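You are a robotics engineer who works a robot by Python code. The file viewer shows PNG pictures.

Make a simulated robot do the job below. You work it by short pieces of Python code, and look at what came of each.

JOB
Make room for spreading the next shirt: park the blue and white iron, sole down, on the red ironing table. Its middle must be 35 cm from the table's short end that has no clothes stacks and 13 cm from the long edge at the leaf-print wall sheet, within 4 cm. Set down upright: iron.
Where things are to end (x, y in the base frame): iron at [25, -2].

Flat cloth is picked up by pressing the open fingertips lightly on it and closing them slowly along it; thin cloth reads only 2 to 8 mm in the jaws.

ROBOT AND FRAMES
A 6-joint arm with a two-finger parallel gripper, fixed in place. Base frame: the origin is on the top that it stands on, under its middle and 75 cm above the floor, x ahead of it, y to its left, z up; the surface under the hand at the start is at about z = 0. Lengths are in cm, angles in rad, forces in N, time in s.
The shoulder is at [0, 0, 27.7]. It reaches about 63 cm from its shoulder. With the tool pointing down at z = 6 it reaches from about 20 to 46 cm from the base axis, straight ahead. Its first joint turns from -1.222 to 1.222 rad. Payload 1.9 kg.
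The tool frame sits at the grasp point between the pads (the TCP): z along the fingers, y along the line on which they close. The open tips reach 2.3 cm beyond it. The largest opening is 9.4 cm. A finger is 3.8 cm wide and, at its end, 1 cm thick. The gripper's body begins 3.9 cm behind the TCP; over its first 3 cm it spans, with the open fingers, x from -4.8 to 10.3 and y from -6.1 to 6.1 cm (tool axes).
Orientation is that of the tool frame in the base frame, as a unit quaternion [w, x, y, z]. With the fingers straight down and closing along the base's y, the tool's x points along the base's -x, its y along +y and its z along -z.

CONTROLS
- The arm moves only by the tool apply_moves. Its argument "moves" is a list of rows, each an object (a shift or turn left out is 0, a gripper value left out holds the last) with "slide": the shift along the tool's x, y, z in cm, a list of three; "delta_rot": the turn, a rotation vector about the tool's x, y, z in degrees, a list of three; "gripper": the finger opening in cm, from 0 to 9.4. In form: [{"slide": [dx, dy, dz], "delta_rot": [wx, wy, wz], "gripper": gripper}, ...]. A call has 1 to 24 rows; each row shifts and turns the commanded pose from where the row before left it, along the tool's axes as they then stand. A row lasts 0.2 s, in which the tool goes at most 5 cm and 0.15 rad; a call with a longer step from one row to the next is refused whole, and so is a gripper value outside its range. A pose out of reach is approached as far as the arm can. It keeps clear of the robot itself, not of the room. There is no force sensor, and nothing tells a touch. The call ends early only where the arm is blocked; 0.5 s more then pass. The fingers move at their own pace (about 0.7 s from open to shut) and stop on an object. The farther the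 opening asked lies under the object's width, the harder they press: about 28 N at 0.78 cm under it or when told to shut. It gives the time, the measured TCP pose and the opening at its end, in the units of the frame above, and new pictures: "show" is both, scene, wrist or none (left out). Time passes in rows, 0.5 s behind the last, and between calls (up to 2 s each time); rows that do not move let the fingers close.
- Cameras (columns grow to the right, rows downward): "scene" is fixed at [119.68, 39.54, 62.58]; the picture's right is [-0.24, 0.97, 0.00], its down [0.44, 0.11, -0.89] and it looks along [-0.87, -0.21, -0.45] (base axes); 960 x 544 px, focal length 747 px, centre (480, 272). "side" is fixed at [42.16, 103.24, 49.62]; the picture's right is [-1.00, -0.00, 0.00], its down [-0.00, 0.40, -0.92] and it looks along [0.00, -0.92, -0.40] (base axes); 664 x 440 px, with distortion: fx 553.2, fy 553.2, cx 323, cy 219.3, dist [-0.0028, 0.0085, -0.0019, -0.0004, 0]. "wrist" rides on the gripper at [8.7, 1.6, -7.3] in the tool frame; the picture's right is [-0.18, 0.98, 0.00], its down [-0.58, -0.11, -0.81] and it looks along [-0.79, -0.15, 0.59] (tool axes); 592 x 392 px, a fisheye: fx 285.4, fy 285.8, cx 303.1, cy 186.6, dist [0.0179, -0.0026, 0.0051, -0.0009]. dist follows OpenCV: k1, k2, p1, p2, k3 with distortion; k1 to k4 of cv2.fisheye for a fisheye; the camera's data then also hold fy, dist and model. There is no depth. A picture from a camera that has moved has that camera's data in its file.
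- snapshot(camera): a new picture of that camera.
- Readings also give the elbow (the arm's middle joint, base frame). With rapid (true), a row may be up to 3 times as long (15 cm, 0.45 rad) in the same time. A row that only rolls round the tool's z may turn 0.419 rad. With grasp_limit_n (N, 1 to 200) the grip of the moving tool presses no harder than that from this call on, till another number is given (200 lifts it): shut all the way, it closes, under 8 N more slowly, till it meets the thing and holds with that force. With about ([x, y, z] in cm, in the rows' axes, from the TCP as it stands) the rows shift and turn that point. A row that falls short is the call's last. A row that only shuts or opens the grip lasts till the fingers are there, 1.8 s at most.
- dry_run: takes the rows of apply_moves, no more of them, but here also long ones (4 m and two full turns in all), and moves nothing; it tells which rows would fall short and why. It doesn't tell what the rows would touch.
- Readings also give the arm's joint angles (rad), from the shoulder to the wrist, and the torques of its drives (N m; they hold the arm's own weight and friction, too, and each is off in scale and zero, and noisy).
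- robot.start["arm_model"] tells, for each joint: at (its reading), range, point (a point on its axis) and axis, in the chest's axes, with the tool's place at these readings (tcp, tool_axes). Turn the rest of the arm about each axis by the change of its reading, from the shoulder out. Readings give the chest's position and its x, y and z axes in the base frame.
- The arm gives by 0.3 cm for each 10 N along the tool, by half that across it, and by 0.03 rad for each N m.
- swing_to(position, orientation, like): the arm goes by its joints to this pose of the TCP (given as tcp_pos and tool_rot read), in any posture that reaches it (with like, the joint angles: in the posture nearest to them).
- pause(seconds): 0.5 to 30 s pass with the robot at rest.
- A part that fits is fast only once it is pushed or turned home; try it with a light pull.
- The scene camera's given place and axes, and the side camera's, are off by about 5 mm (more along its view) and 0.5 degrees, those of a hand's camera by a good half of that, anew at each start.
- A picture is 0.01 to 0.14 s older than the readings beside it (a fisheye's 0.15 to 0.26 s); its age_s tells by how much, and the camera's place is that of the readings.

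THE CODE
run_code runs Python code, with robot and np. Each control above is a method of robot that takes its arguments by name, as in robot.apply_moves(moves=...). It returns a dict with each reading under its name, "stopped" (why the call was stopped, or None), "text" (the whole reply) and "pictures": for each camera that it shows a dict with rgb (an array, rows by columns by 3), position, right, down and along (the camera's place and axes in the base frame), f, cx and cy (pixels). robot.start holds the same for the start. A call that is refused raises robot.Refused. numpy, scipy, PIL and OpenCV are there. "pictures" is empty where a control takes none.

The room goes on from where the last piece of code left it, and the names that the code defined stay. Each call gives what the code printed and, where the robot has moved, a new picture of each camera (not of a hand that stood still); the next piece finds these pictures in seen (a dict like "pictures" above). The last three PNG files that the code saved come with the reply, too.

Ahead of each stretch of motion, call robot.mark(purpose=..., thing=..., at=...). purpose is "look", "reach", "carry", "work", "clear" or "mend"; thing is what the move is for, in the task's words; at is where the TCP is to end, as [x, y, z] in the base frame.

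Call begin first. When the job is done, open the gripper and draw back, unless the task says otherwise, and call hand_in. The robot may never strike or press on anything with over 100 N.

Request:
begin()

```text
The code runs in /workdir/runs/start0.
time: 0.0
tcp_pos: [19.52, 28.4, 23.21]
tool_rot: [0.001, 0.001, 1.0, 0.001]
finger_gap: 9.39
joint angles: [-0.969, 0.562, 0.0, 1.545, -0.333, 1.215, 0.634]
joint torques: [0.1, -7.19, 0.09, -2.8, -0.03, 0.02, 0.04]
elbow: [9.08, 12.84, 48.31]
chest position: [-0.03, 0.0, 27.6]
chest axes: [[1.0, -0.0004, 0.0], [0.0004, 1.0, 0.0], [0.0, 0.0, 1.0]]
at 0 s; pictures: scene, wrist, side
```

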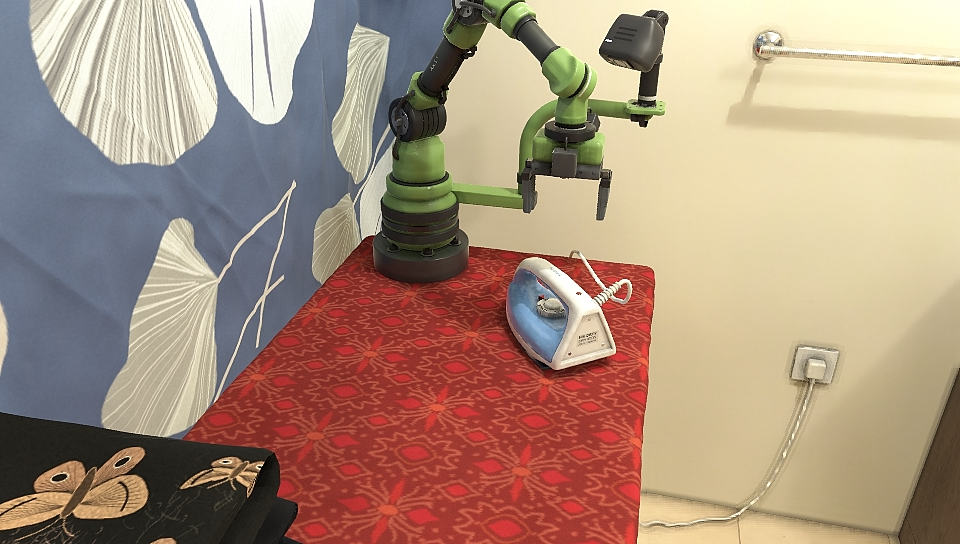

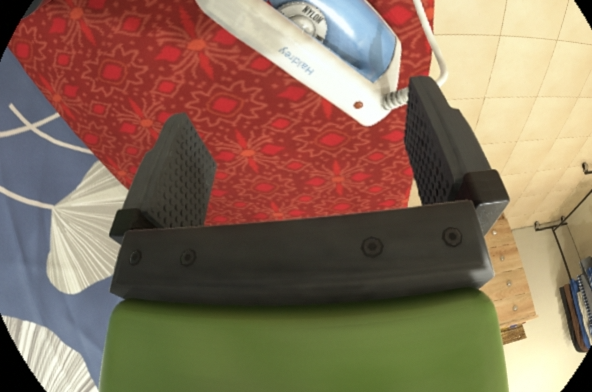

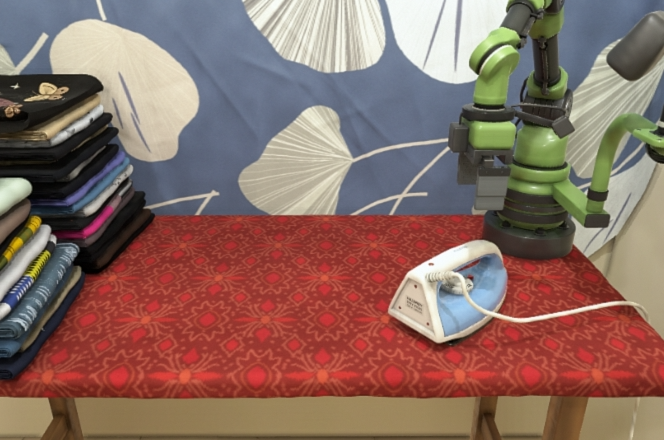

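```python
from PIL import Image
import cv2
S=robot.start
print(S.keys())
print(S['arm_model'])
for k,p in S['pictures'].items():
    print(k,{a:b for a,b in p.items() if a!='rgb'})
def crop(p,box,s,name):
    im=Image.fromarray(p['rgb']).crop(box)
    im=im.resize((im.width*s,im.height*s),Image.BICUBIC)
    im.save(name)
P0=S['pictures']
crop(P0['scene'],(480,230,680,390),6,'a.png')
crop(P0['side'],(370,215,664,375),4,'b.png')
crop(P0['wrist'],(170,0,470,160),4,'c.png')
```

```text
dict_keys(['stopped', 'text', 'time', 'tcp_pos', 'tool_rot', 'finger_gap', 'joint angles', 'joint torques', 'elbow', 'chest position', 'chest axes', 'pictures', 'arm_model'])
{'at': [-0.96936, 0.56112, 0.0, 1.54531, -0.33318, 1.21475, 0.63443], 'range': [[-1.18682, 1.18682], [-1.46608, 2.05949], [0.0, 0.0], [0.03491, 2.56563], [-2.86234, 2.86234], [-2.86234, 2.86234], [-3.00197, 3.00197]], 'point': [[0.0, 0.0, -10.7], [0.0, 0.0, 0.0], [2.33, 3.39, 6.54], [8.92, 13.0, 20.52], [12.78, 18.62, 19.3], [19.48, 28.38, 12.28], [19.47, 28.39, 6.28]], 'axis': [[0.0, 0.0, -1.0], [-0.8245, 0.5659, 0.0], [0.0, 0.0, 0.0], [-0.8245, 0.5659, 0.0], [0.4866, 0.709, -0.5104], [-0.5131, 0.6985, -0.4988], [-0.0002, 0.0017, -1.0]], 'slides': [False, False, False, False, False, False, False], 'tcp': [19.47, 28.41, -4.42], 'tool_axes': [[-1.0, 0.0003, 0.0002], [0.0003, 1.0, 0.0017], [-0.0002, 0.0017, -1.0]]}
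scene {'position': array([119.68,  39.54,  62.58]), 'right': array([-0.236 ,  0.9718,  0.    ]), 'down': array([ 0.4381,  0.1064, -0.8926]), 'along': array([-0.8674, -0.2107, -0.4508]), 'f': 747.3, 'cx': 480.0, 'cy': 272.0, 'age_s': 0.029}
wrist {'position': array([10.75, 29.98, 30.69]), 'right': array([0.1848, 0.9828, 0.001 ]), 'down': array([ 0.581 , -0.11  ,  0.8065]), 'along': array([ 0.7927, -0.1485, -0.5913]), 'f': 285.4, 'cx': 303.1, 'cy': 186.6, 'fy': 285.8, 'dist': array([ 0.0179, -0.0026,  0.0051, -0.0009]), 'model': 'fisheye', 'age_s': 0.197}
side {'position': array([ 42.16, 103.24,  49.62]), 'right': array([-1.    , -0.0032,  0.    ]), 'down': array([-0.0013,  0.399 , -0.917 ]), 'along': array([ 0.003, -0.917, -0.399]), 'f': 553.2, 'cx': 323.0, 'cy': 219.3, 'fy': 553.2, 'dist': array([-0.0028,  0.0085, -0.0019, -0.0004,  0.    ]), 'model': 'radial', 'age_s': 0.053}
at 0 s; pictures: a.png, b.png, c.png
```

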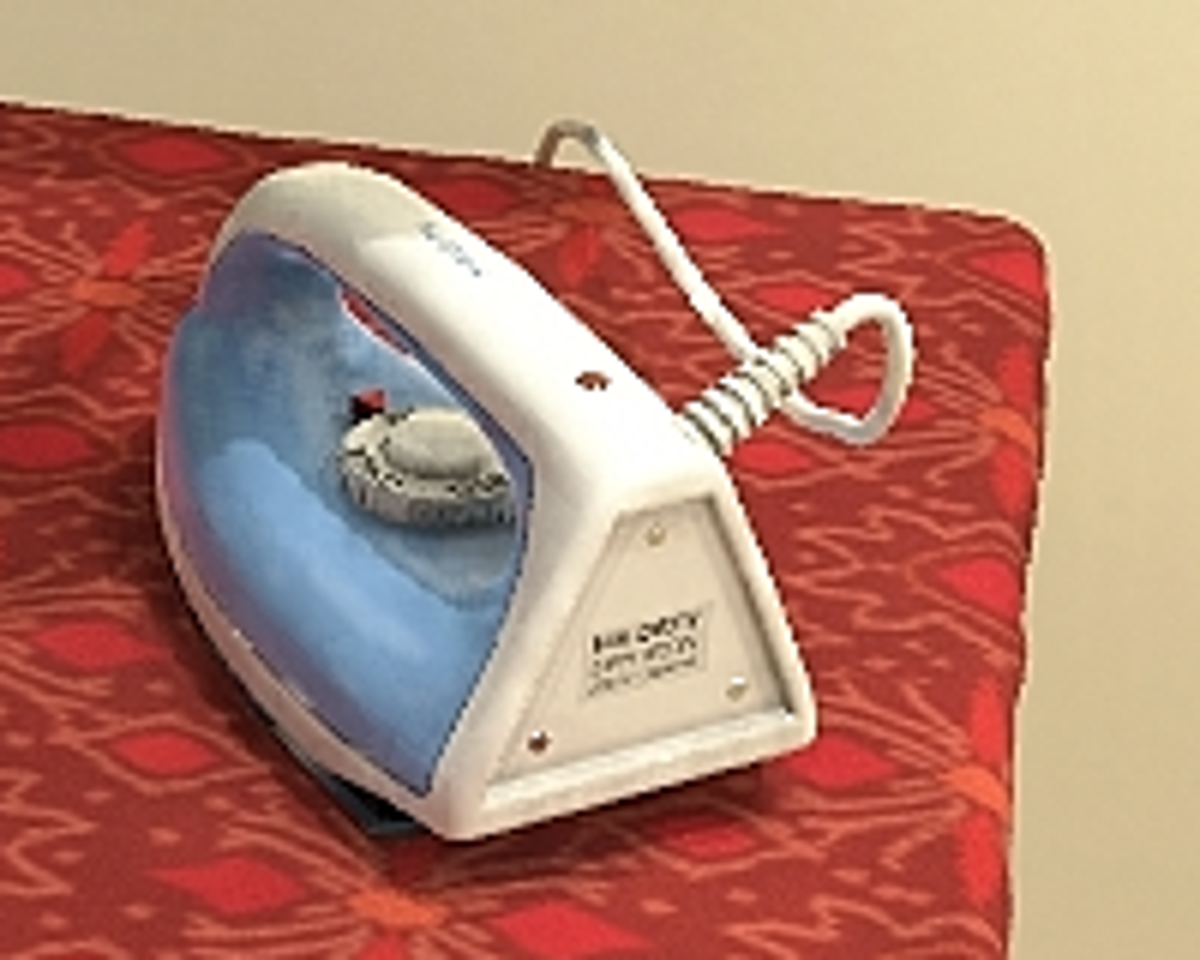

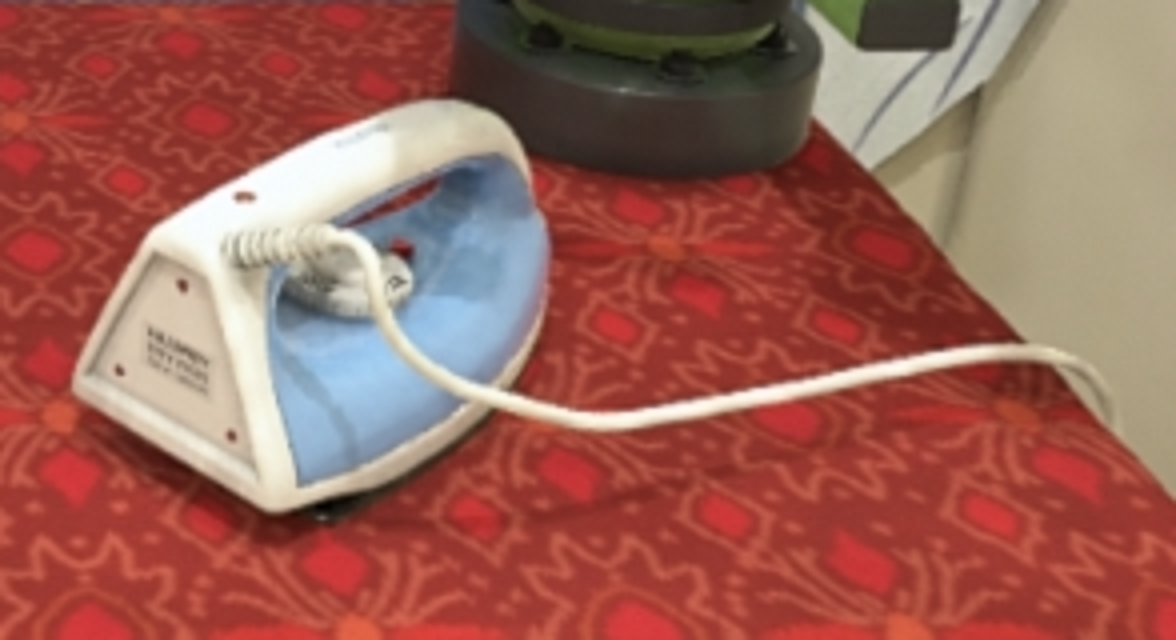

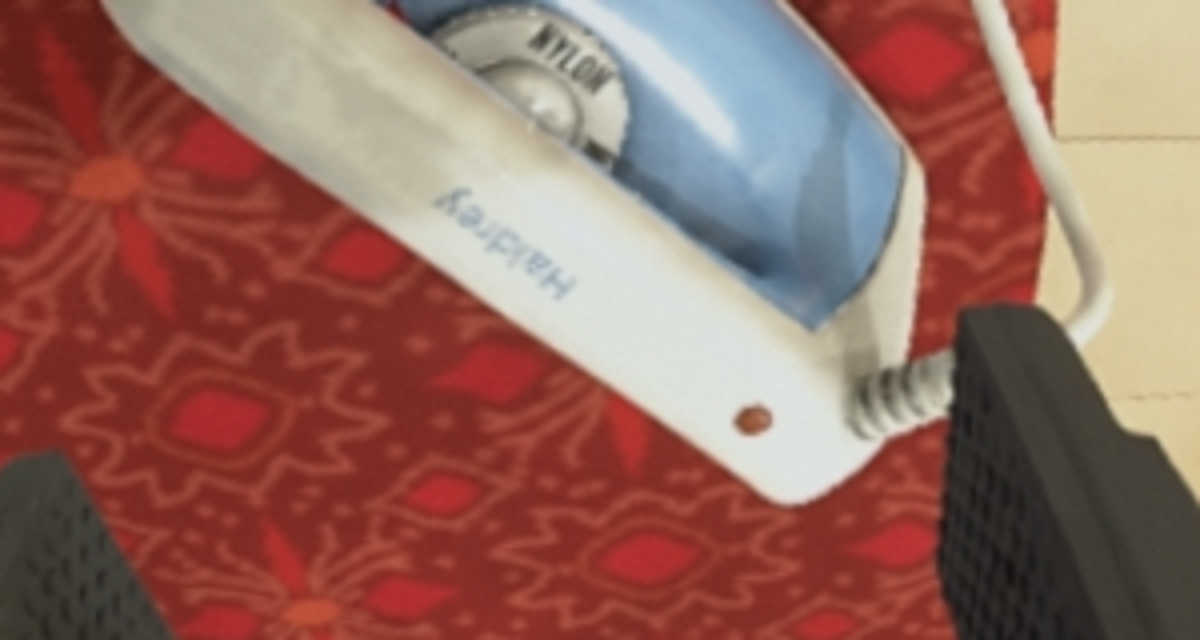

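```python
def ray(p,uv):
    u,v=uv
    K=np.array([[p['f'],0,p['cx']],[0,p.get('fy',p['f']),p['cy']],[0,0,1.]])
    pt=np.array([[[u,v]]],float)
    if p.get('model')=='fisheye': x,y=cv2.fisheye.undistortPoints(pt,K,np.array(p['dist'],float))[0,0]
    elif 'dist' in p: x,y=cv2.undistortPoints(pt,K,np.array(p['dist'],float))[0,0]
    else: x,y=(u-p['cx'])/p['f'],(v-p['cy'])/p['f']
    d=x*np.array(p['right'])+y*np.array(p['down'])+np.array(p['along'])
    return np.array(p['position'],float),d/np.linalg.norm(d)
def proj(p,X):
    X=np.atleast_2d(np.array(X,float))-p['position']
    C=np.stack([X@p['right'],X@p['down'],X@p['along']],1)
    K=np.array([[p['f'],0,p['cx']],[0,p.get('fy',p['f']),p['cy']],[0,0,1.]])
    if p.get('model')=='fisheye': return cv2.fisheye.projectPoints(C[None],np.zeros(3),np.zeros(3),K,np.array(p['dist'],float))[0][0]
    return cv2.projectPoints(C,np.zeros(3),np.zeros(3),K,np.array(p.get('dist',np.zeros(5)),float))[0][:,0]
def tri(rs):
    A=np.zeros((3,3));b=np.zeros(3)
    for o,d in rs:
        M=np.eye(3)-np.outer(d,d);A+=M;b+=M@o
    X=np.linalg.solve(A,b)
    return X,[round(float(np.linalg.norm(np.cross(X-o,d))),2) for o,d in rs]
def onz(p,uv,z=0):
    o,d=ray(p,uv);return o+d*(z-o[2])/d[2]
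sc=lambda u,v:ray(P0['scene'],(480+u/6,230+v/6))
sd=lambda u,v:ray(P0['side'],(370+u/4,215+v/4))
wr=lambda u,v:ray(P0['wrist'],(170+u/4,v/4))
np.set_printoptions(precision=2,suppress=True)
F={'lamp':[sc(592,381),sd(245,197),wr(753,420)],'text':[sc(452,250),sd(362,135),wr(505,245)],
'textH':[sc(482,274),sd(335,146),wr(565,288)],'textY':[sc(422,226),sd(390,126),wr(447,203)],
'scrTop':[sc(656,535),sd(182,286)],'scrL':[sc(539,741),sd(119,371)],'scrR':[sc(737,688),sd(231,436)],
'ptr':[sc(368,402),sd(402,248)],'heelL':[sc(458,838),sd(73,392)],'heelR':[sc(815,742),sd(272,514)],
'cordroot':[sc(700,438),sd(232,248),wr(862,405)],'cordguard':[sc(840,322),sd(325,238)]}
for k,v in F.items(): print(k,*tri(v))
print('sole corner scene',onz(P0['scene'],(480+370/6,230+838/6)),'side',onz(P0['side'],(370+330/4,215+523/4)))
for uv in [(470,247),(560,256),(650,266),(654,300),(648,380),(640,520),(360,243),(280,332),(200,422)]: print('scene',uv,onz(P0['scene'],uv))
for uv in [(160,215),(300,215),(470,214),(585,256),(620,293),(660,337),(100,390),(600,390)]: print('side',uv,onz(P0['side'],uv))
crop(P0['scene'],(340,0,700,300),3,'a.png')
crop(P0['side'],(420,0,664,280),4,'b.png')
```

```text
lamp [26.13 31.55 11.66] [0.67, 0.56, 0.4]
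text [20.95 27.35 12.09] [0.63, 0.55, 0.36]
textH [22.12 28.26 12.08] [0.66, 0.6, 0.39]
textY [19.79 26.49 12.1 ] [0.66, 0.51, 0.34]
scrTop [28.7  33.33  9.17] [0.6, 0.6]
scrL [30.41 31.12  4.18] [0.64, 0.64]
scrR [26.88 35.43  4.15] [0.62, 0.62]
ptr [18.37 24.93  6.06] [0.64, 0.64]
heelL [31.9  29.52  2.18] [0.64, 0.64]
heelR [25.59 37.35  2.11] [0.61, 0.61]
cordroot [26.83 34.12 10.86] [0.61, 0.63, 0.47]
cordguard [24.65 36.91 13.15] [0.59, 0.59]
sole corner scene [28.19 26.68  0.  ] side [23.28 35.92  0.  ]
scene (470, 247) [-10.98   5.75  -0.  ]
scene (560, 256) [-11.09  23.75   0.  ]
scene (650, 266) [-10.75  40.88   0.  ]
scene (654, 300) [ 2.6  42.07  0.  ]
scene (648, 380) [27.17 42.04 -0.  ]
scene (640, 520) [54.96 42.28  0.  ]
scene (360, 243) [ -7.61 -16.23   0.  ]
scene (280, 332) [ 27.56 -15.83   0.  ]
scene (200, 422) [ 51.03 -15.44   0.  ]
side (160, 215) [ 79.83 -13.09   0.  ]
side (300, 215) [ 47.81 -13.25  -0.  ]
side (470, 214) [  8.75 -13.92   0.  ]
side (585, 256) [-8.63  7.1   0.  ]
side (620, 293) [-8.69 20.96  0.  ]
side (660, 337) [-8.48 33.72  0.  ]
side (100, 390) [71.67 45.66  0.  ]
side (600, 390) [ 5.91 45.48  0.  ]
at 0 s; pictures: a.png, b.png
```

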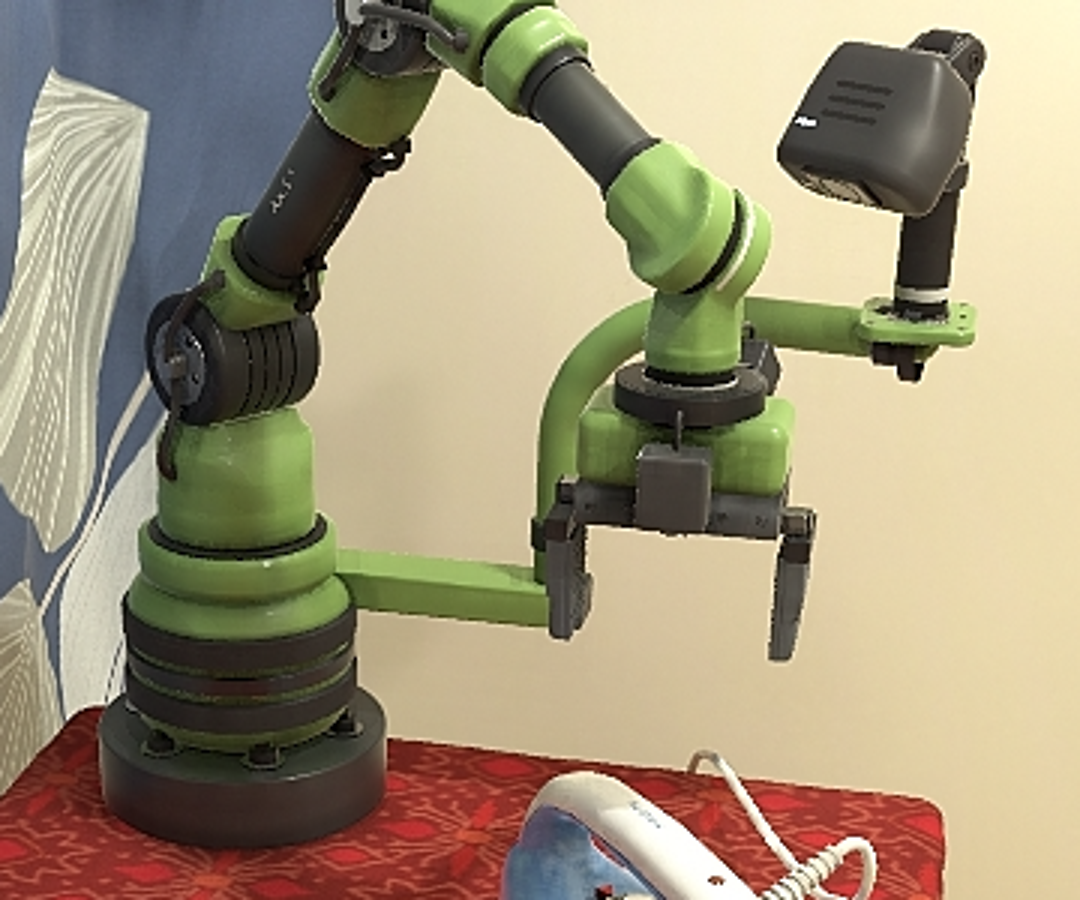

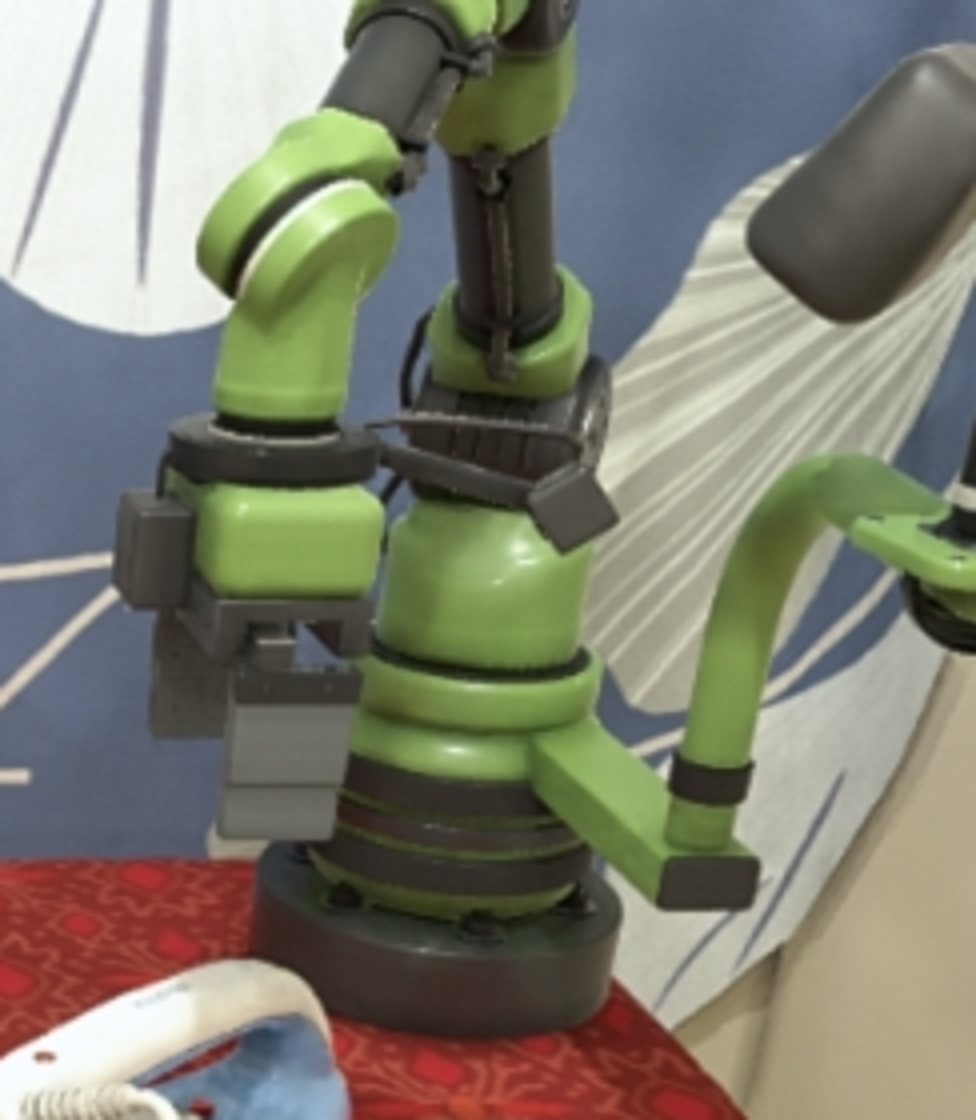

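```python
from scipy.spatial.transform import Rotation as Rot
def Rq(q): return Rot.from_quat([q[1],q[2],q[3],q[0]]).as_matrix()
def ortho(p,z=0,x0=-15,x1=65,y0=-20,y1=50,s=10):
    xs=np.arange(x0,x1,1/s);ys=np.arange(y1,y0,-1/s)
    X,Y=np.meshgrid(xs,ys)
    uv=proj(p,np.stack([X.ravel(),Y.ravel(),np.full(X.size,z)],1)).reshape(X.shape+(2,)).astype(np.float32)
    return cv2.remap(p['rgb'],uv[...,0]-.5,uv[...,1]-.5,cv2.INTER_CUBIC)
o=[ortho(P0[k]) for k in ('scene','side','wrist')]
for im in o:
    for x in range(-10,65,10): cv2.line(im,((x+15)*10,0),((x+15)*10,700),(255,255,255),1)
    for y in range(-10,50,10): cv2.line(im,(0,(50-y)*10),(800,(50-y)*10),(255,255,255),1)
Image.fromarray(np.hstack(o[:2])).save('a.png'); Image.fromarray(o[2]).save('b.png')
T=np.array(S['tcp_pos']);R=Rq(S['tool_rot'])
pts=[T+R@np.array([x,y,2.3]) for x in(-1.9,1.9) for y in (-5.7,-4.7,4.7,5.7)]
def overlay(p,pts,box,s,col=(255,0,255)):
    im=np.array(Image.fromarray(p['rgb']).crop(box).resize(((box[2]-box[0])*s,(box[3]-box[1])*s),Image.BICUBIC))
    for u,v in proj(p,pts): cv2.circle(im,(int((u-box[0])*s),int((v-box[1])*s)),3,col,-1)
    return im
Image.fromarray(np.hstack([overlay(P0['scene'],pts,(510,150,630,240),7),overlay(P0['side'],pts,(440,135,530,225),7)])).save('c.png')
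```

```text
at 0 s; pictures: a.png, b.png, c.png
```

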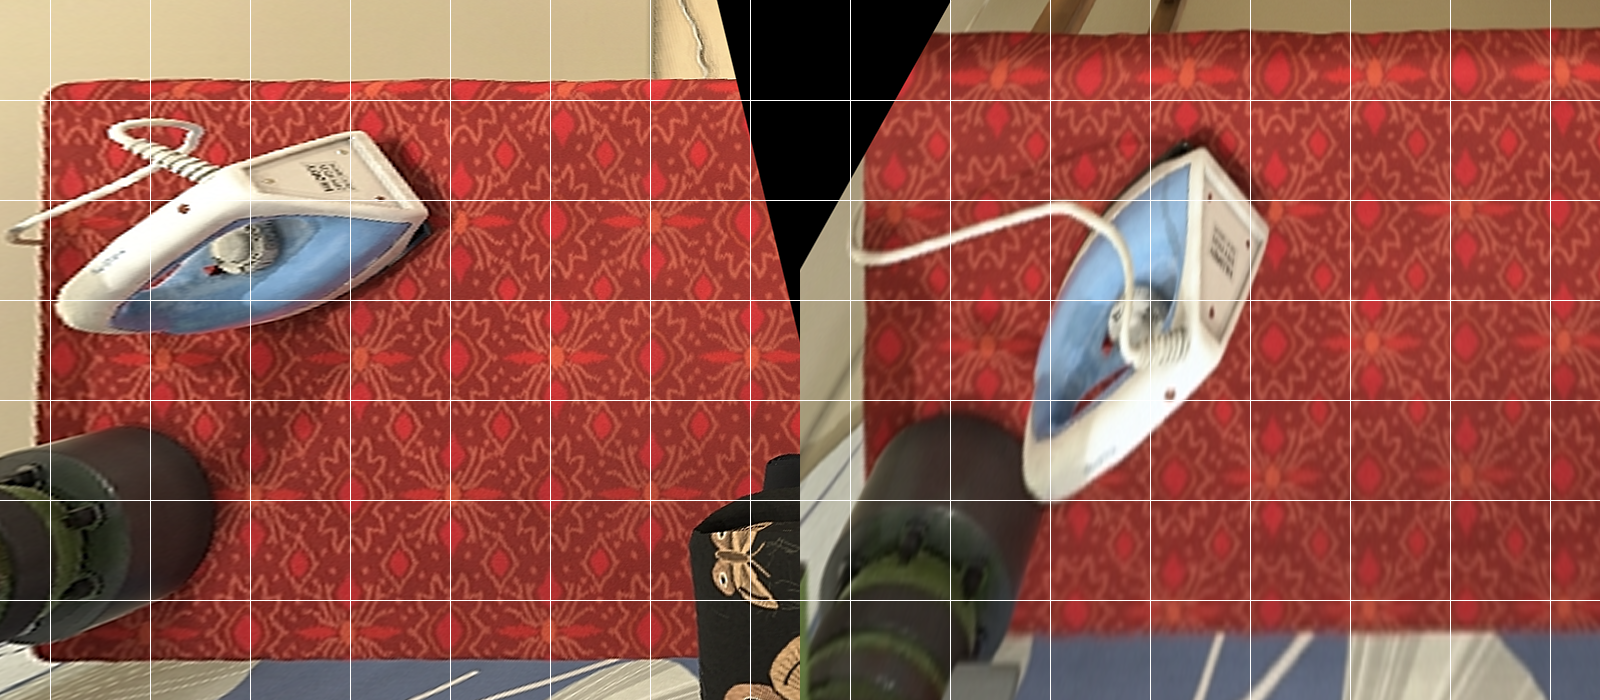

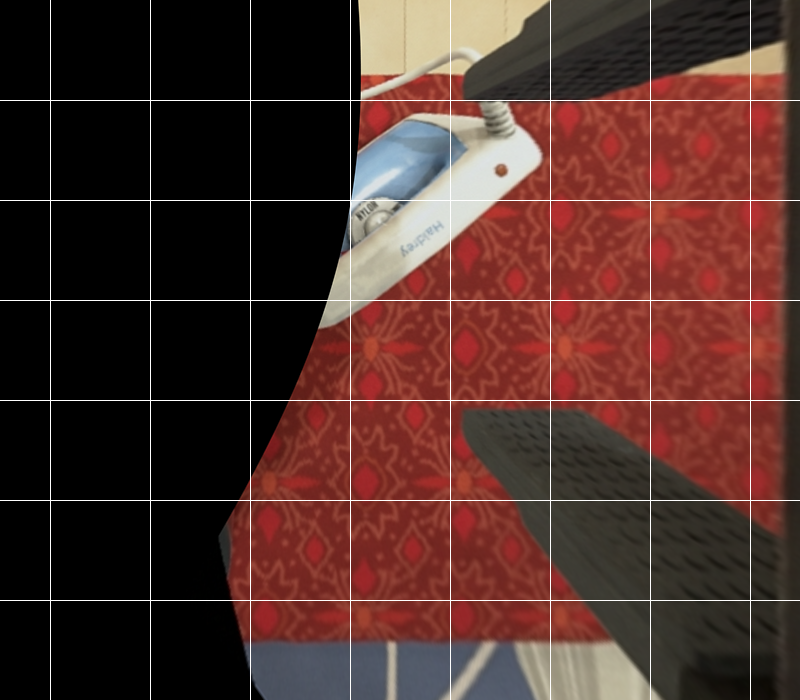

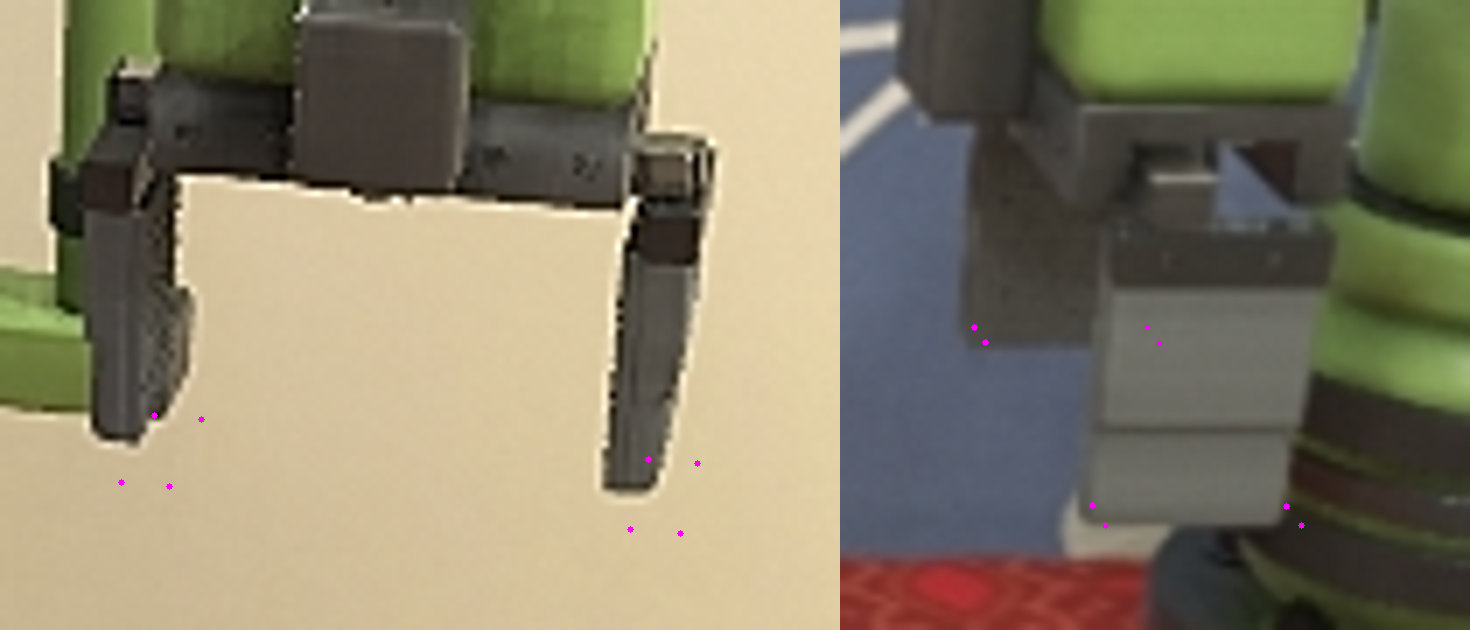

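```python
from scipy.optimize import least_squares
def o2px(k,u,v): return proj(P0[k],[u/10-15,50-v/10,0])[0]
tab=[{'scene':(460,222)},{'scene':(655,222),'side':(665,210),'wrist':(660,213)},{'scene':(360,358),'wrist':(372,348)},
{'scene':(558,357),'side':(572,342),'wrist':(565,348)},{'scene':(755,356),'side':(763,342),'wrist':(757,348)},{'scene':(163,360),'side':(188,343)},
{'scene':(256,494),'wrist':(270,482)},{'scene':(452,493),'side':(473,479),'wrist':(465,482)},{'scene':(651,494),'side':(666,477)},{'scene':(348,633),'side':(380,612),'wrist':(364,617)},{'scene':(550,632),'side':(572,612)}][1:]
tab=[{k:o2px(k,*v) for k,v in t.items()} for t in tab]
scp=lambda u,v:np.array((480+u/6,230+v/6));sdp=lambda u,v:np.array((370+u/4,215+v/4));wrp=lambda u,v:np.array((170+u/4,v/4))
FP={'lamp':dict(scene=scp(592,381),side=sdp(245,197),wrist=wrp(753,420)),'text':dict(scene=scp(452,250),side=sdp(362,135),wrist=wrp(505,245)),
'textH':dict(scene=scp(482,274),side=sdp(335,146),wrist=wrp(565,288)),'textY':dict(scene=scp(422,226),side=sdp(390,126),wrist=wrp(447,203)),
'scrTop':dict(scene=scp(656,535),side=sdp(182,286)),'scrL':dict(scene=scp(539,741),side=sdp(119,371)),'scrR':dict(scene=scp(737,688),side=sdp(231,436)),
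'ptr':dict(scene=scp(368,402),side=sdp(402,248)),'heelL':dict(scene=scp(458,838),side=sdp(73,392)),'heelR':dict(scene=scp(815,742),side=sdp(272,514))}
known=[('scene',T+R@np.array([-1.9,-5.2,2.3]),(510+116/7,150+441/7)),('scene',T+R@np.array([-1.9,5.2,2.3]),(510+629/7,150+492/7)),
('side',T+R@np.array([0,5.7,2.3]),(440+(1183-840)/7,135+524/7))]
cams=['scene','side','wrist']
def adj(p,c):
    q=dict(p);Rr=Rot.from_rotvec(c[3:]).as_matrix()
    q['position']=p['position']+c[:3]
    for k in('right','down','along'): q[k]=Rr@p[k]
    return q
x0=np.concatenate([np.zeros(18)]+[onz(P0['scene'],t['scene'])[:2] for t in tab]+[tri([ray(P0[k],v) for k,v in f.items()])[0] for f in FP.values()])
def res(x):
    C={k:adj(P0[k],x[6*i:6*i+6]) for i,k in enumerate(cams)};r=[]
    for i in range(3):
        s=.55 if i==2 else 1
        r+=list(x[6*i:6*i+3]/(.5*s))+list(x[6*i+3:6*i+6]/(.008*s))
    j=18
    for t in tab:
        X=[x[j],x[j+1],0];j+=2
        for k,v in t.items(): r+=list((proj(C[k],X)[0]-v)/.8)
    for f in FP.values():
        X=x[j:j+3];j+=3
        for k,v in f.items(): r+=list((proj(C[k],X)[0]-v)/.8)
    for k,X,v in known: r+=list((proj(C[k],X)[0]-v)/1.)
    return np.array(r)
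sol=least_squares(res,x0);x=sol.x
print(x[:18].reshape(3,6)*[1,1,1,57,57,57],np.sqrt(np.mean(sol.fun**2)))
CC={k:x[6*i:6*i+6] for i,k in enumerate(cams)}
C0={k:adj(P0[k],CC[k]) for k in cams}
print(x[18:18+2*len(tab)].reshape(-1,2))
FX=dict(zip(FP,x[18+2*len(tab):].reshape(-1,3)))
for k,v in FX.items(): print(k,v)
for uv in [(470,247),(560,256),(650,266),(654,300),(648,380),(640,520),(360,243),(280,332),(200,422)]: print('scene',uv,onz(C0['scene'],uv))
for uv in [(160,215),(300,215),(470,214),(585,256),(620,293),(660,337)]: print('side',uv,onz(C0['side'],uv))
print('sole corner scene',onz(C0['scene'],(480+370/6,230+838/6)),'side',onz(C0['side'],(370+330/4,215+523/4)))
```

```text
[[-0.4   0.18 -0.08  0.49 -0.39 -0.05]
 [ 0.16 -0.02  0.1  -0.03  0.06 -0.4 ]
 [ 0.3   0.04 -0.16  0.03 -0.1   0.09]] 0.4705821863548496
[[ 51.17  28.73]
 [ 22.51  15.36]
 [ 41.75  15.39]
 [ 61.02  15.39]
 [  3.11  15.31]
 [ 12.41   2.05]
 [ 31.71   2.09]
 [ 51.04   1.91]
 [ 21.89 -11.45]
 [ 41.41 -11.5 ]]
lamp [26.16 31.91 11.53]
text [21.01 27.71 11.94]
textH [22.15 28.61 11.92]
textY [19.9  26.89 11.98]
scrTop [28.62 33.84  9.  ]
scrL [30.32 31.65  4.02]
scrR [26.83 35.95  3.99]
ptr [18.26 25.49  5.8 ]
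heelL [31.8  30.05  2.02]
heelR [25.56 37.88  1.96]
scene (470, 247) [-8.43  7.24 -0.  ]
scene (560, 256) [-8.83 24.84  0.  ]
scene (650, 266) [-8.78 41.68  0.  ]
scene (654, 300) [ 4.19 42.84  0.  ]
scene (648, 380) [28.18 42.8   0.  ]
scene (640, 520) [55.49 43.03 -0.  ]
scene (360, 243) [ -4.82 -14.18   0.  ]
scene (280, 332) [ 29.23 -14.02   0.  ]
scene (200, 422) [ 52.1  -13.79   0.  ]
side (160, 215) [ 79.21 -13.68   0.  ]
side (300, 215) [ 47.12 -13.69   0.  ]
side (470, 214) [  7.9  -14.19   0.  ]
side (585, 256) [-9.41  7.01  0.  ]
side (620, 293) [-9.36 20.95  0.  ]
side (660, 337) [-9.05 33.76  0.  ]
sole corner scene [29.36 27.63  0.  ] side [22.86 35.8   0.  ]
at 0 s; pictures: none, as the robot has not moved
```

```python
a=np.radians(39);H=np.array([28.68,33.97,0]);U=np.array([-np.cos(a),-np.sin(a),0]);W=np.cross([0,0,1],U);Z=np.array([0,0,1.])
print(U,W)
for k,v in FX.items(): print(k,np.array([(v-H)@U,(v-H)@W,v[2]]))
def plane(p,O,A,B,a0,a1,b0,b1,s=30,step=2):
    X,Y=np.meshgrid(np.arange(a0,a1,1/s),np.arange(b1,b0,-1/s))
    uv=proj(p,O+X.reshape(-1,1)*A+Y.reshape(-1,1)*B).reshape(X.shape+(2,)).astype(np.float32)
    im=cv2.remap(p['rgb'],uv[...,0]-.5,uv[...,1]-.5,cv2.INTER_CUBIC)
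    for t in range(a0,a1,step):
        cv2.line(im,(int((t-a0)*s),0),(int((t-a0)*s),im.shape[0]),(0,255,0) if t==0 else (200,200,0),1);cv2.putText(im,str(t),(int((t-a0)*s)+2,14),0,.5,(255,255,255),1)
    for t in range(b0,b1,step):
        cv2.line(im,(0,int((b1-t)*s)),(im.shape[1],int((b1-t)*s)),(0,255,0) if t==0 else (200,200,0),1);cv2.putText(im,str(t),(2,int((b1-t)*s)-2),0,.5,(255,255,255),1)
    return im
Image.fromarray(np.vstack([plane(C0[k],H,U,Z,-4,32,-2,16) for k in('side','scene')])).save('a.png')
Image.fromarray(np.vstack([plane(C0[k],H+Z*2,U,W,-4,32,-8,8) for k in('side','scene')])).save('b.png')
Image.fromarray(np.vstack([plane(C0[k],H+Z*11,U,W,-4,32,-6,6) for k in('wrist','side','scene')])).save('c.png')
```

```text
[-0.78 -0.63  0.  ] [ 0.63 -0.78  0.  ]
lamp [ 3.25  0.02 11.53]
text [ 9.9   0.04 11.94]
textH [ 8.45  0.06 11.92]
textY [11.28 -0.02 11.98]
scrTop [0.13 0.07 9.  ]
scrL [0.18 2.84 4.02]
scrR [ 0.19 -2.7   3.99]
ptr [13.44  0.03  5.8 ]
heelL [0.04 5.01 2.02]
heelR [-0.04 -5.01  1.96]
at 0 s; pictures: a.png, b.png, c.png
```

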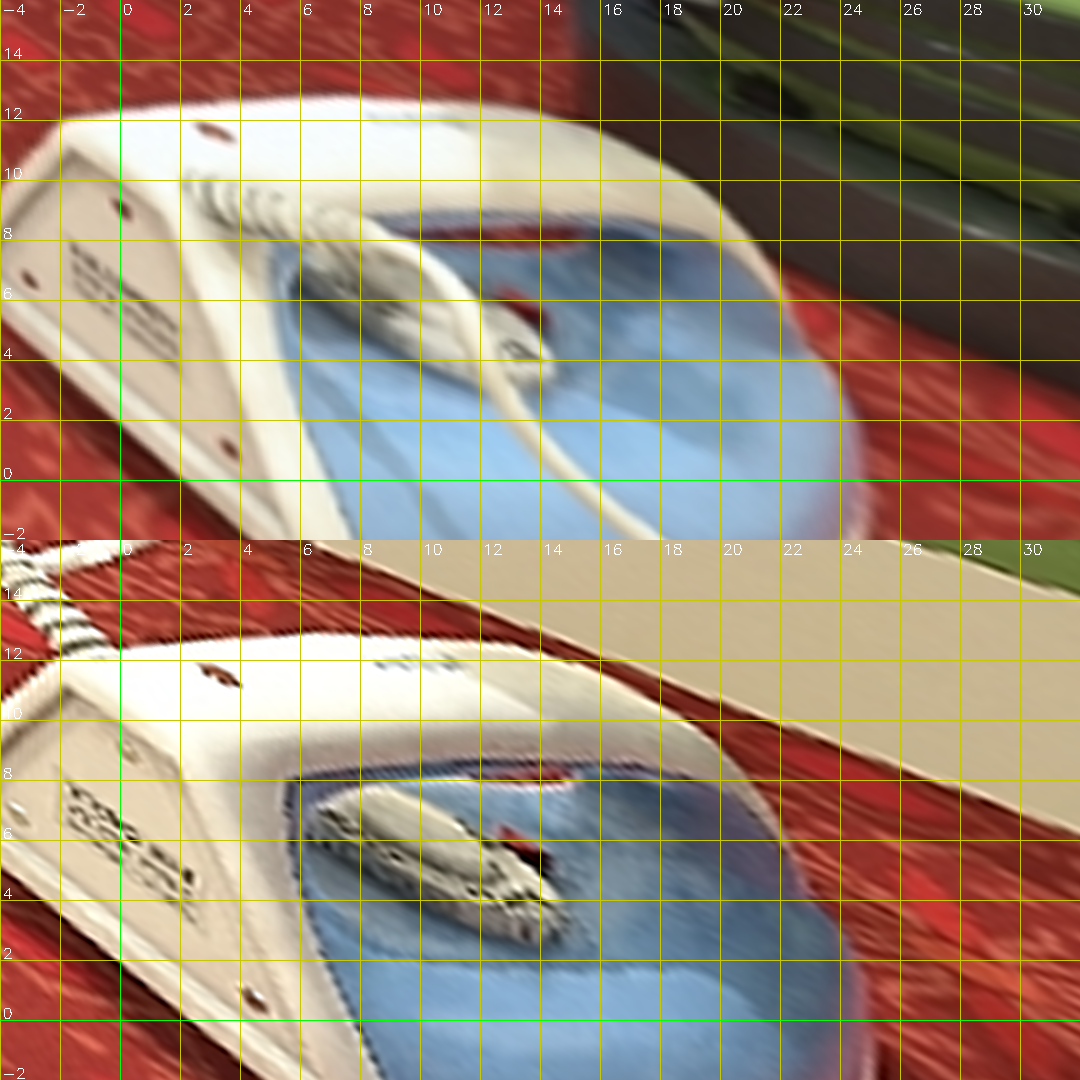

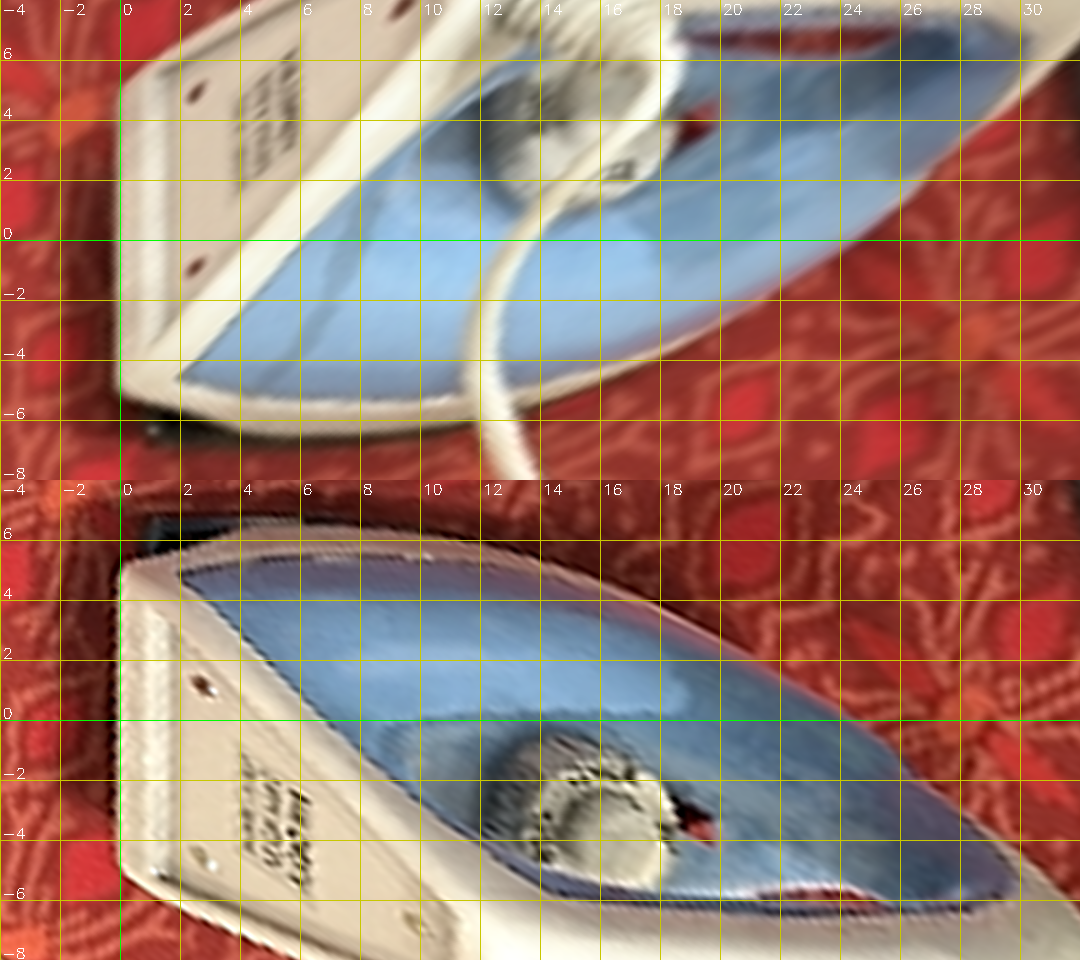

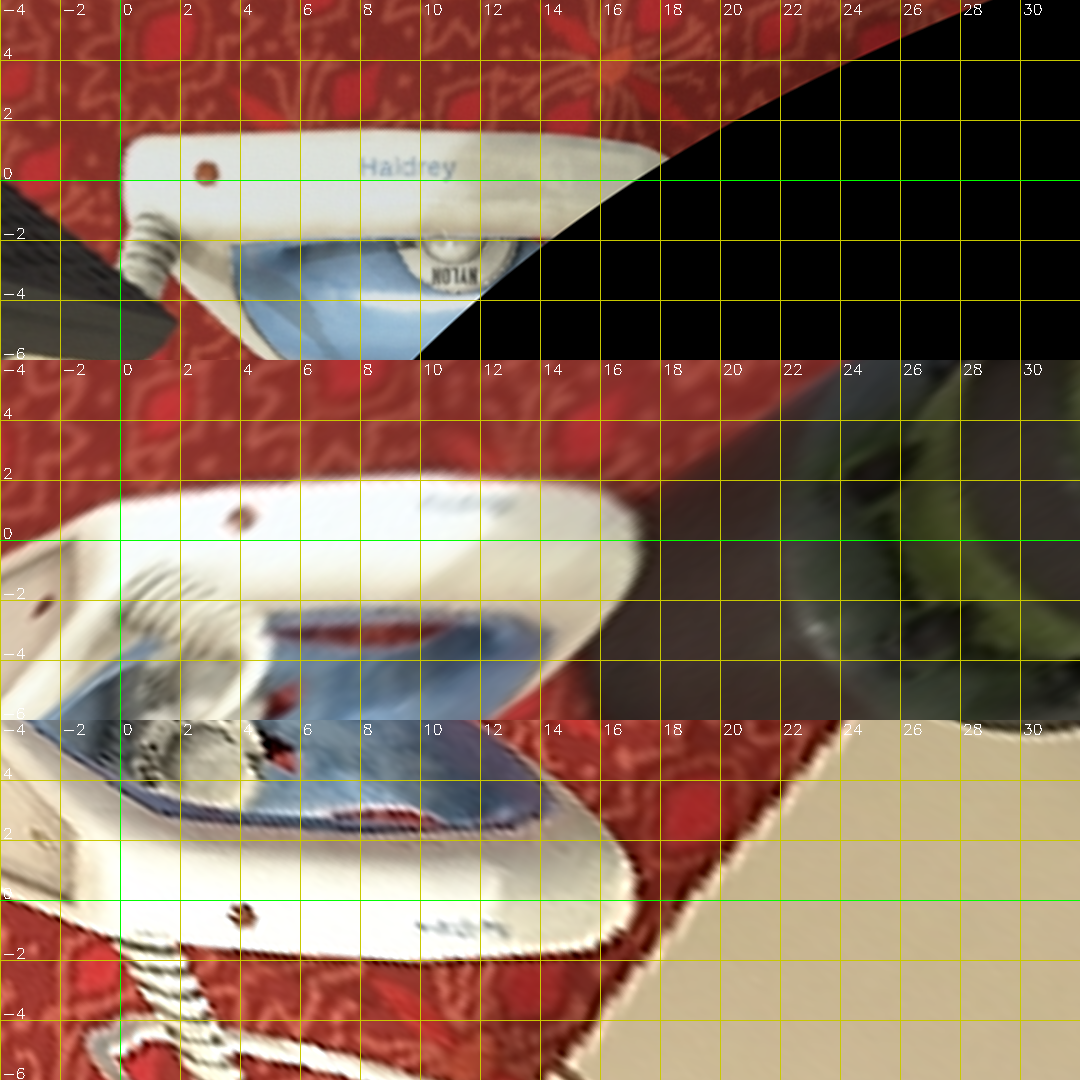

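```python
def Ryaw(deg): return Rot.from_euler('z',deg,degrees=True).as_matrix()@np.diag([-1.,1,-1])
def rows(p0,R0,poses,grips=None):
    out=[];p,Rc=np.array(p0,float),R0
    for i,(q,Rn) in enumerate(poses):
        r={'slide':[float(t) for t in Rc.T@(q-p)],'delta_rot':[float(t) for t in Rot.from_matrix(Rc.T@Rn).as_rotvec(degrees=True)]}
        if grips is not None: r['gripper']=float(grips[i])
        out.append(r);p,Rc=np.array(q,float),Rn
    return out
def ease(n): t=np.arange(1,n+1)/n; return t*t*(3-2*t)
def line(p0,R0,p1,R1,n):
    rv=Rot.from_matrix(R0.T@R1).as_rotvec()
    return [(p0+(p1-p0)*s,R0@Rot.from_rotvec(rv*s).as_matrix()) for s in ease(n)]
UG=10.6
G=H+UG*U+Z*10.3;RG=Ryaw(39)
GOAL=np.array([25,-2,0.])+(UG-12)*U+Z*10.3
print(G,GOAL)
pre=G+Z*6.2
print(robot.dry_run(moves=rows(T,R,[(pre,RG),(G,RG),(G+5*Z,RG),((G+GOAL)/2+5*Z,RG),(GOAL+5*Z,RG),(GOAL,RG),(GOAL+12*Z,RG)]))['text'])
crop(P0['scene'],(620,320,960,544),3,'a.png')
```

```text
[20.44 27.3  10.3 ] [26.09 -1.12 10.3 ]
every row is in reach
at 0 s; pictures: scene, wrist, side, a.png
```

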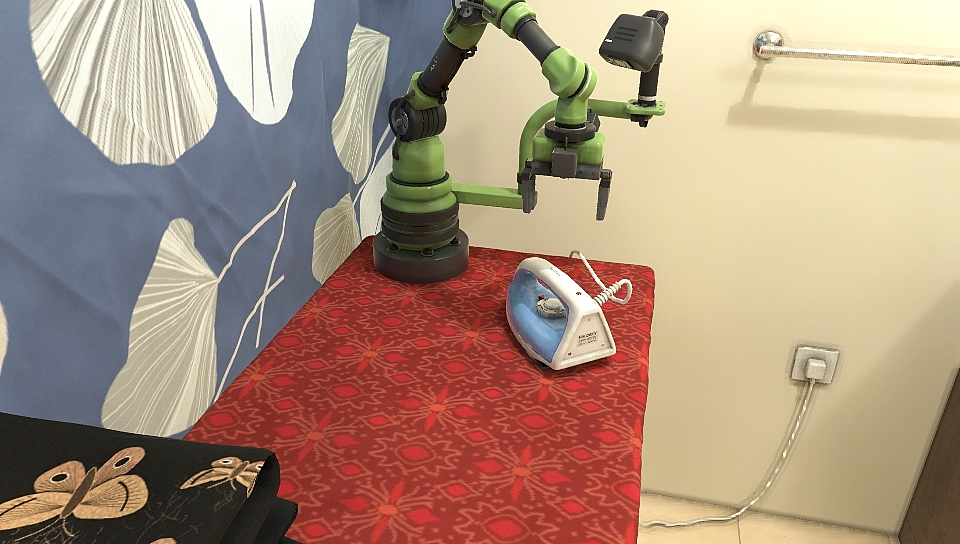

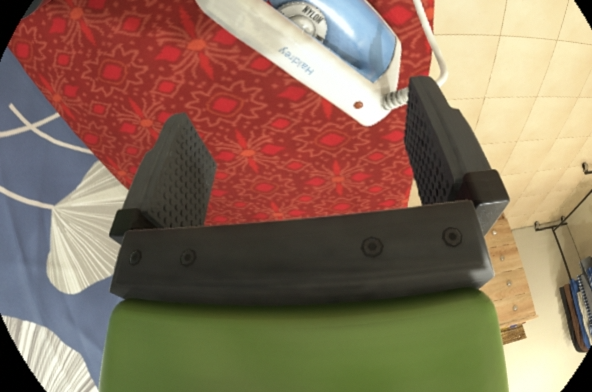

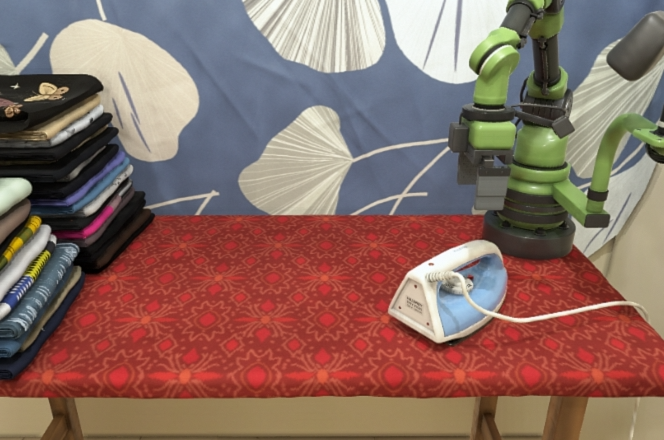

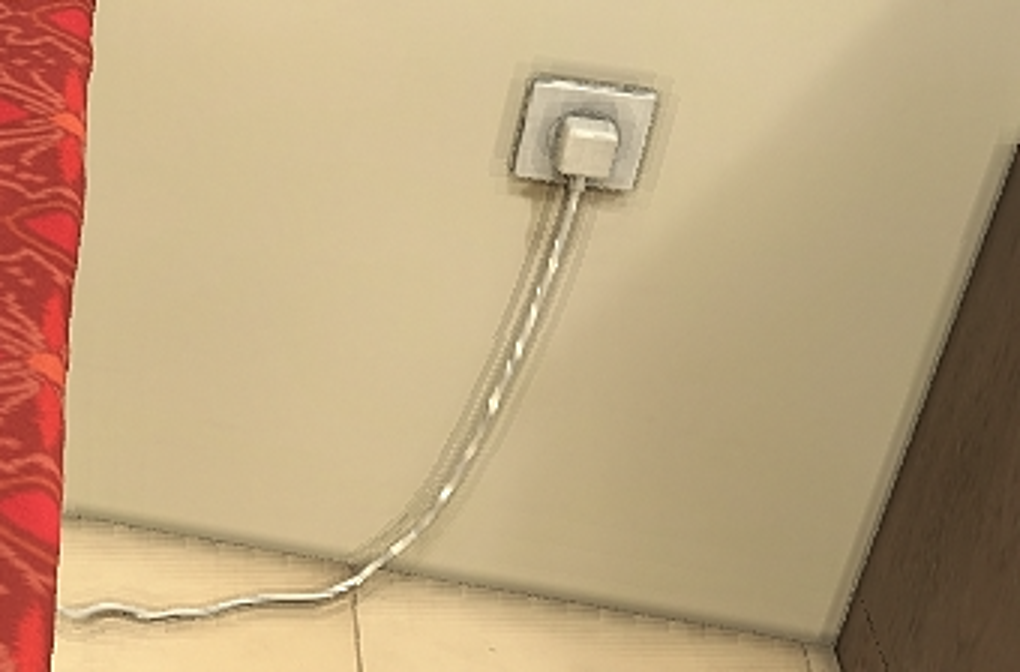

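```python
robot.mark(purpose='reach',thing='iron',at=[float(t) for t in G])
pre=G+Z*5.2
n=8
r=robot.apply_moves(moves=rows(T,R,line(T,R,pre,RG,n),9.4+(7.5-9.4)*ease(n)),show='both')
print(r['text'])
pw=r['pictures']['wrist']
def adjw(p,Rtool):
    # wrist correction carried in the tool frame
    M=Rtool@R.T
    return adj(p,np.concatenate([M@CC['wrist'][:3],M@CC['wrist'][3:]]))
cw=adjw(pw,Rq(r['tool_rot']))
Image.fromarray(plane(cw,H+Z*11.5,U,W,-4,20,-7,7,s=40)).save('a.png')
```

```text
time: 2.2
tcp_pos: [20.35, 27.22, 15.58]
tool_rot: [-0.002, -0.336, 0.942, 0.0]
finger_gap: 7.47
joint angles: [-0.929, 0.712, 0.0, 1.693, -0.222, 0.859, 0.014]
joint torques: [0.06, -6.91, 0.17, -1.97, 0.01, -0.04, -0.02]
elbow: [11.27, 14.91, 45.49]
joints allow a turn about the tool's z of: [2.967, -2.967]
chest position: [-0.03, 0.0, 27.6]
chest axes: [[1.0, 0.0, 0.0], [0.0, 1.0, 0.0], [0.0, 0.0, 1.0]]
at 2 s; pictures: scene, wrist, side, a.png
```

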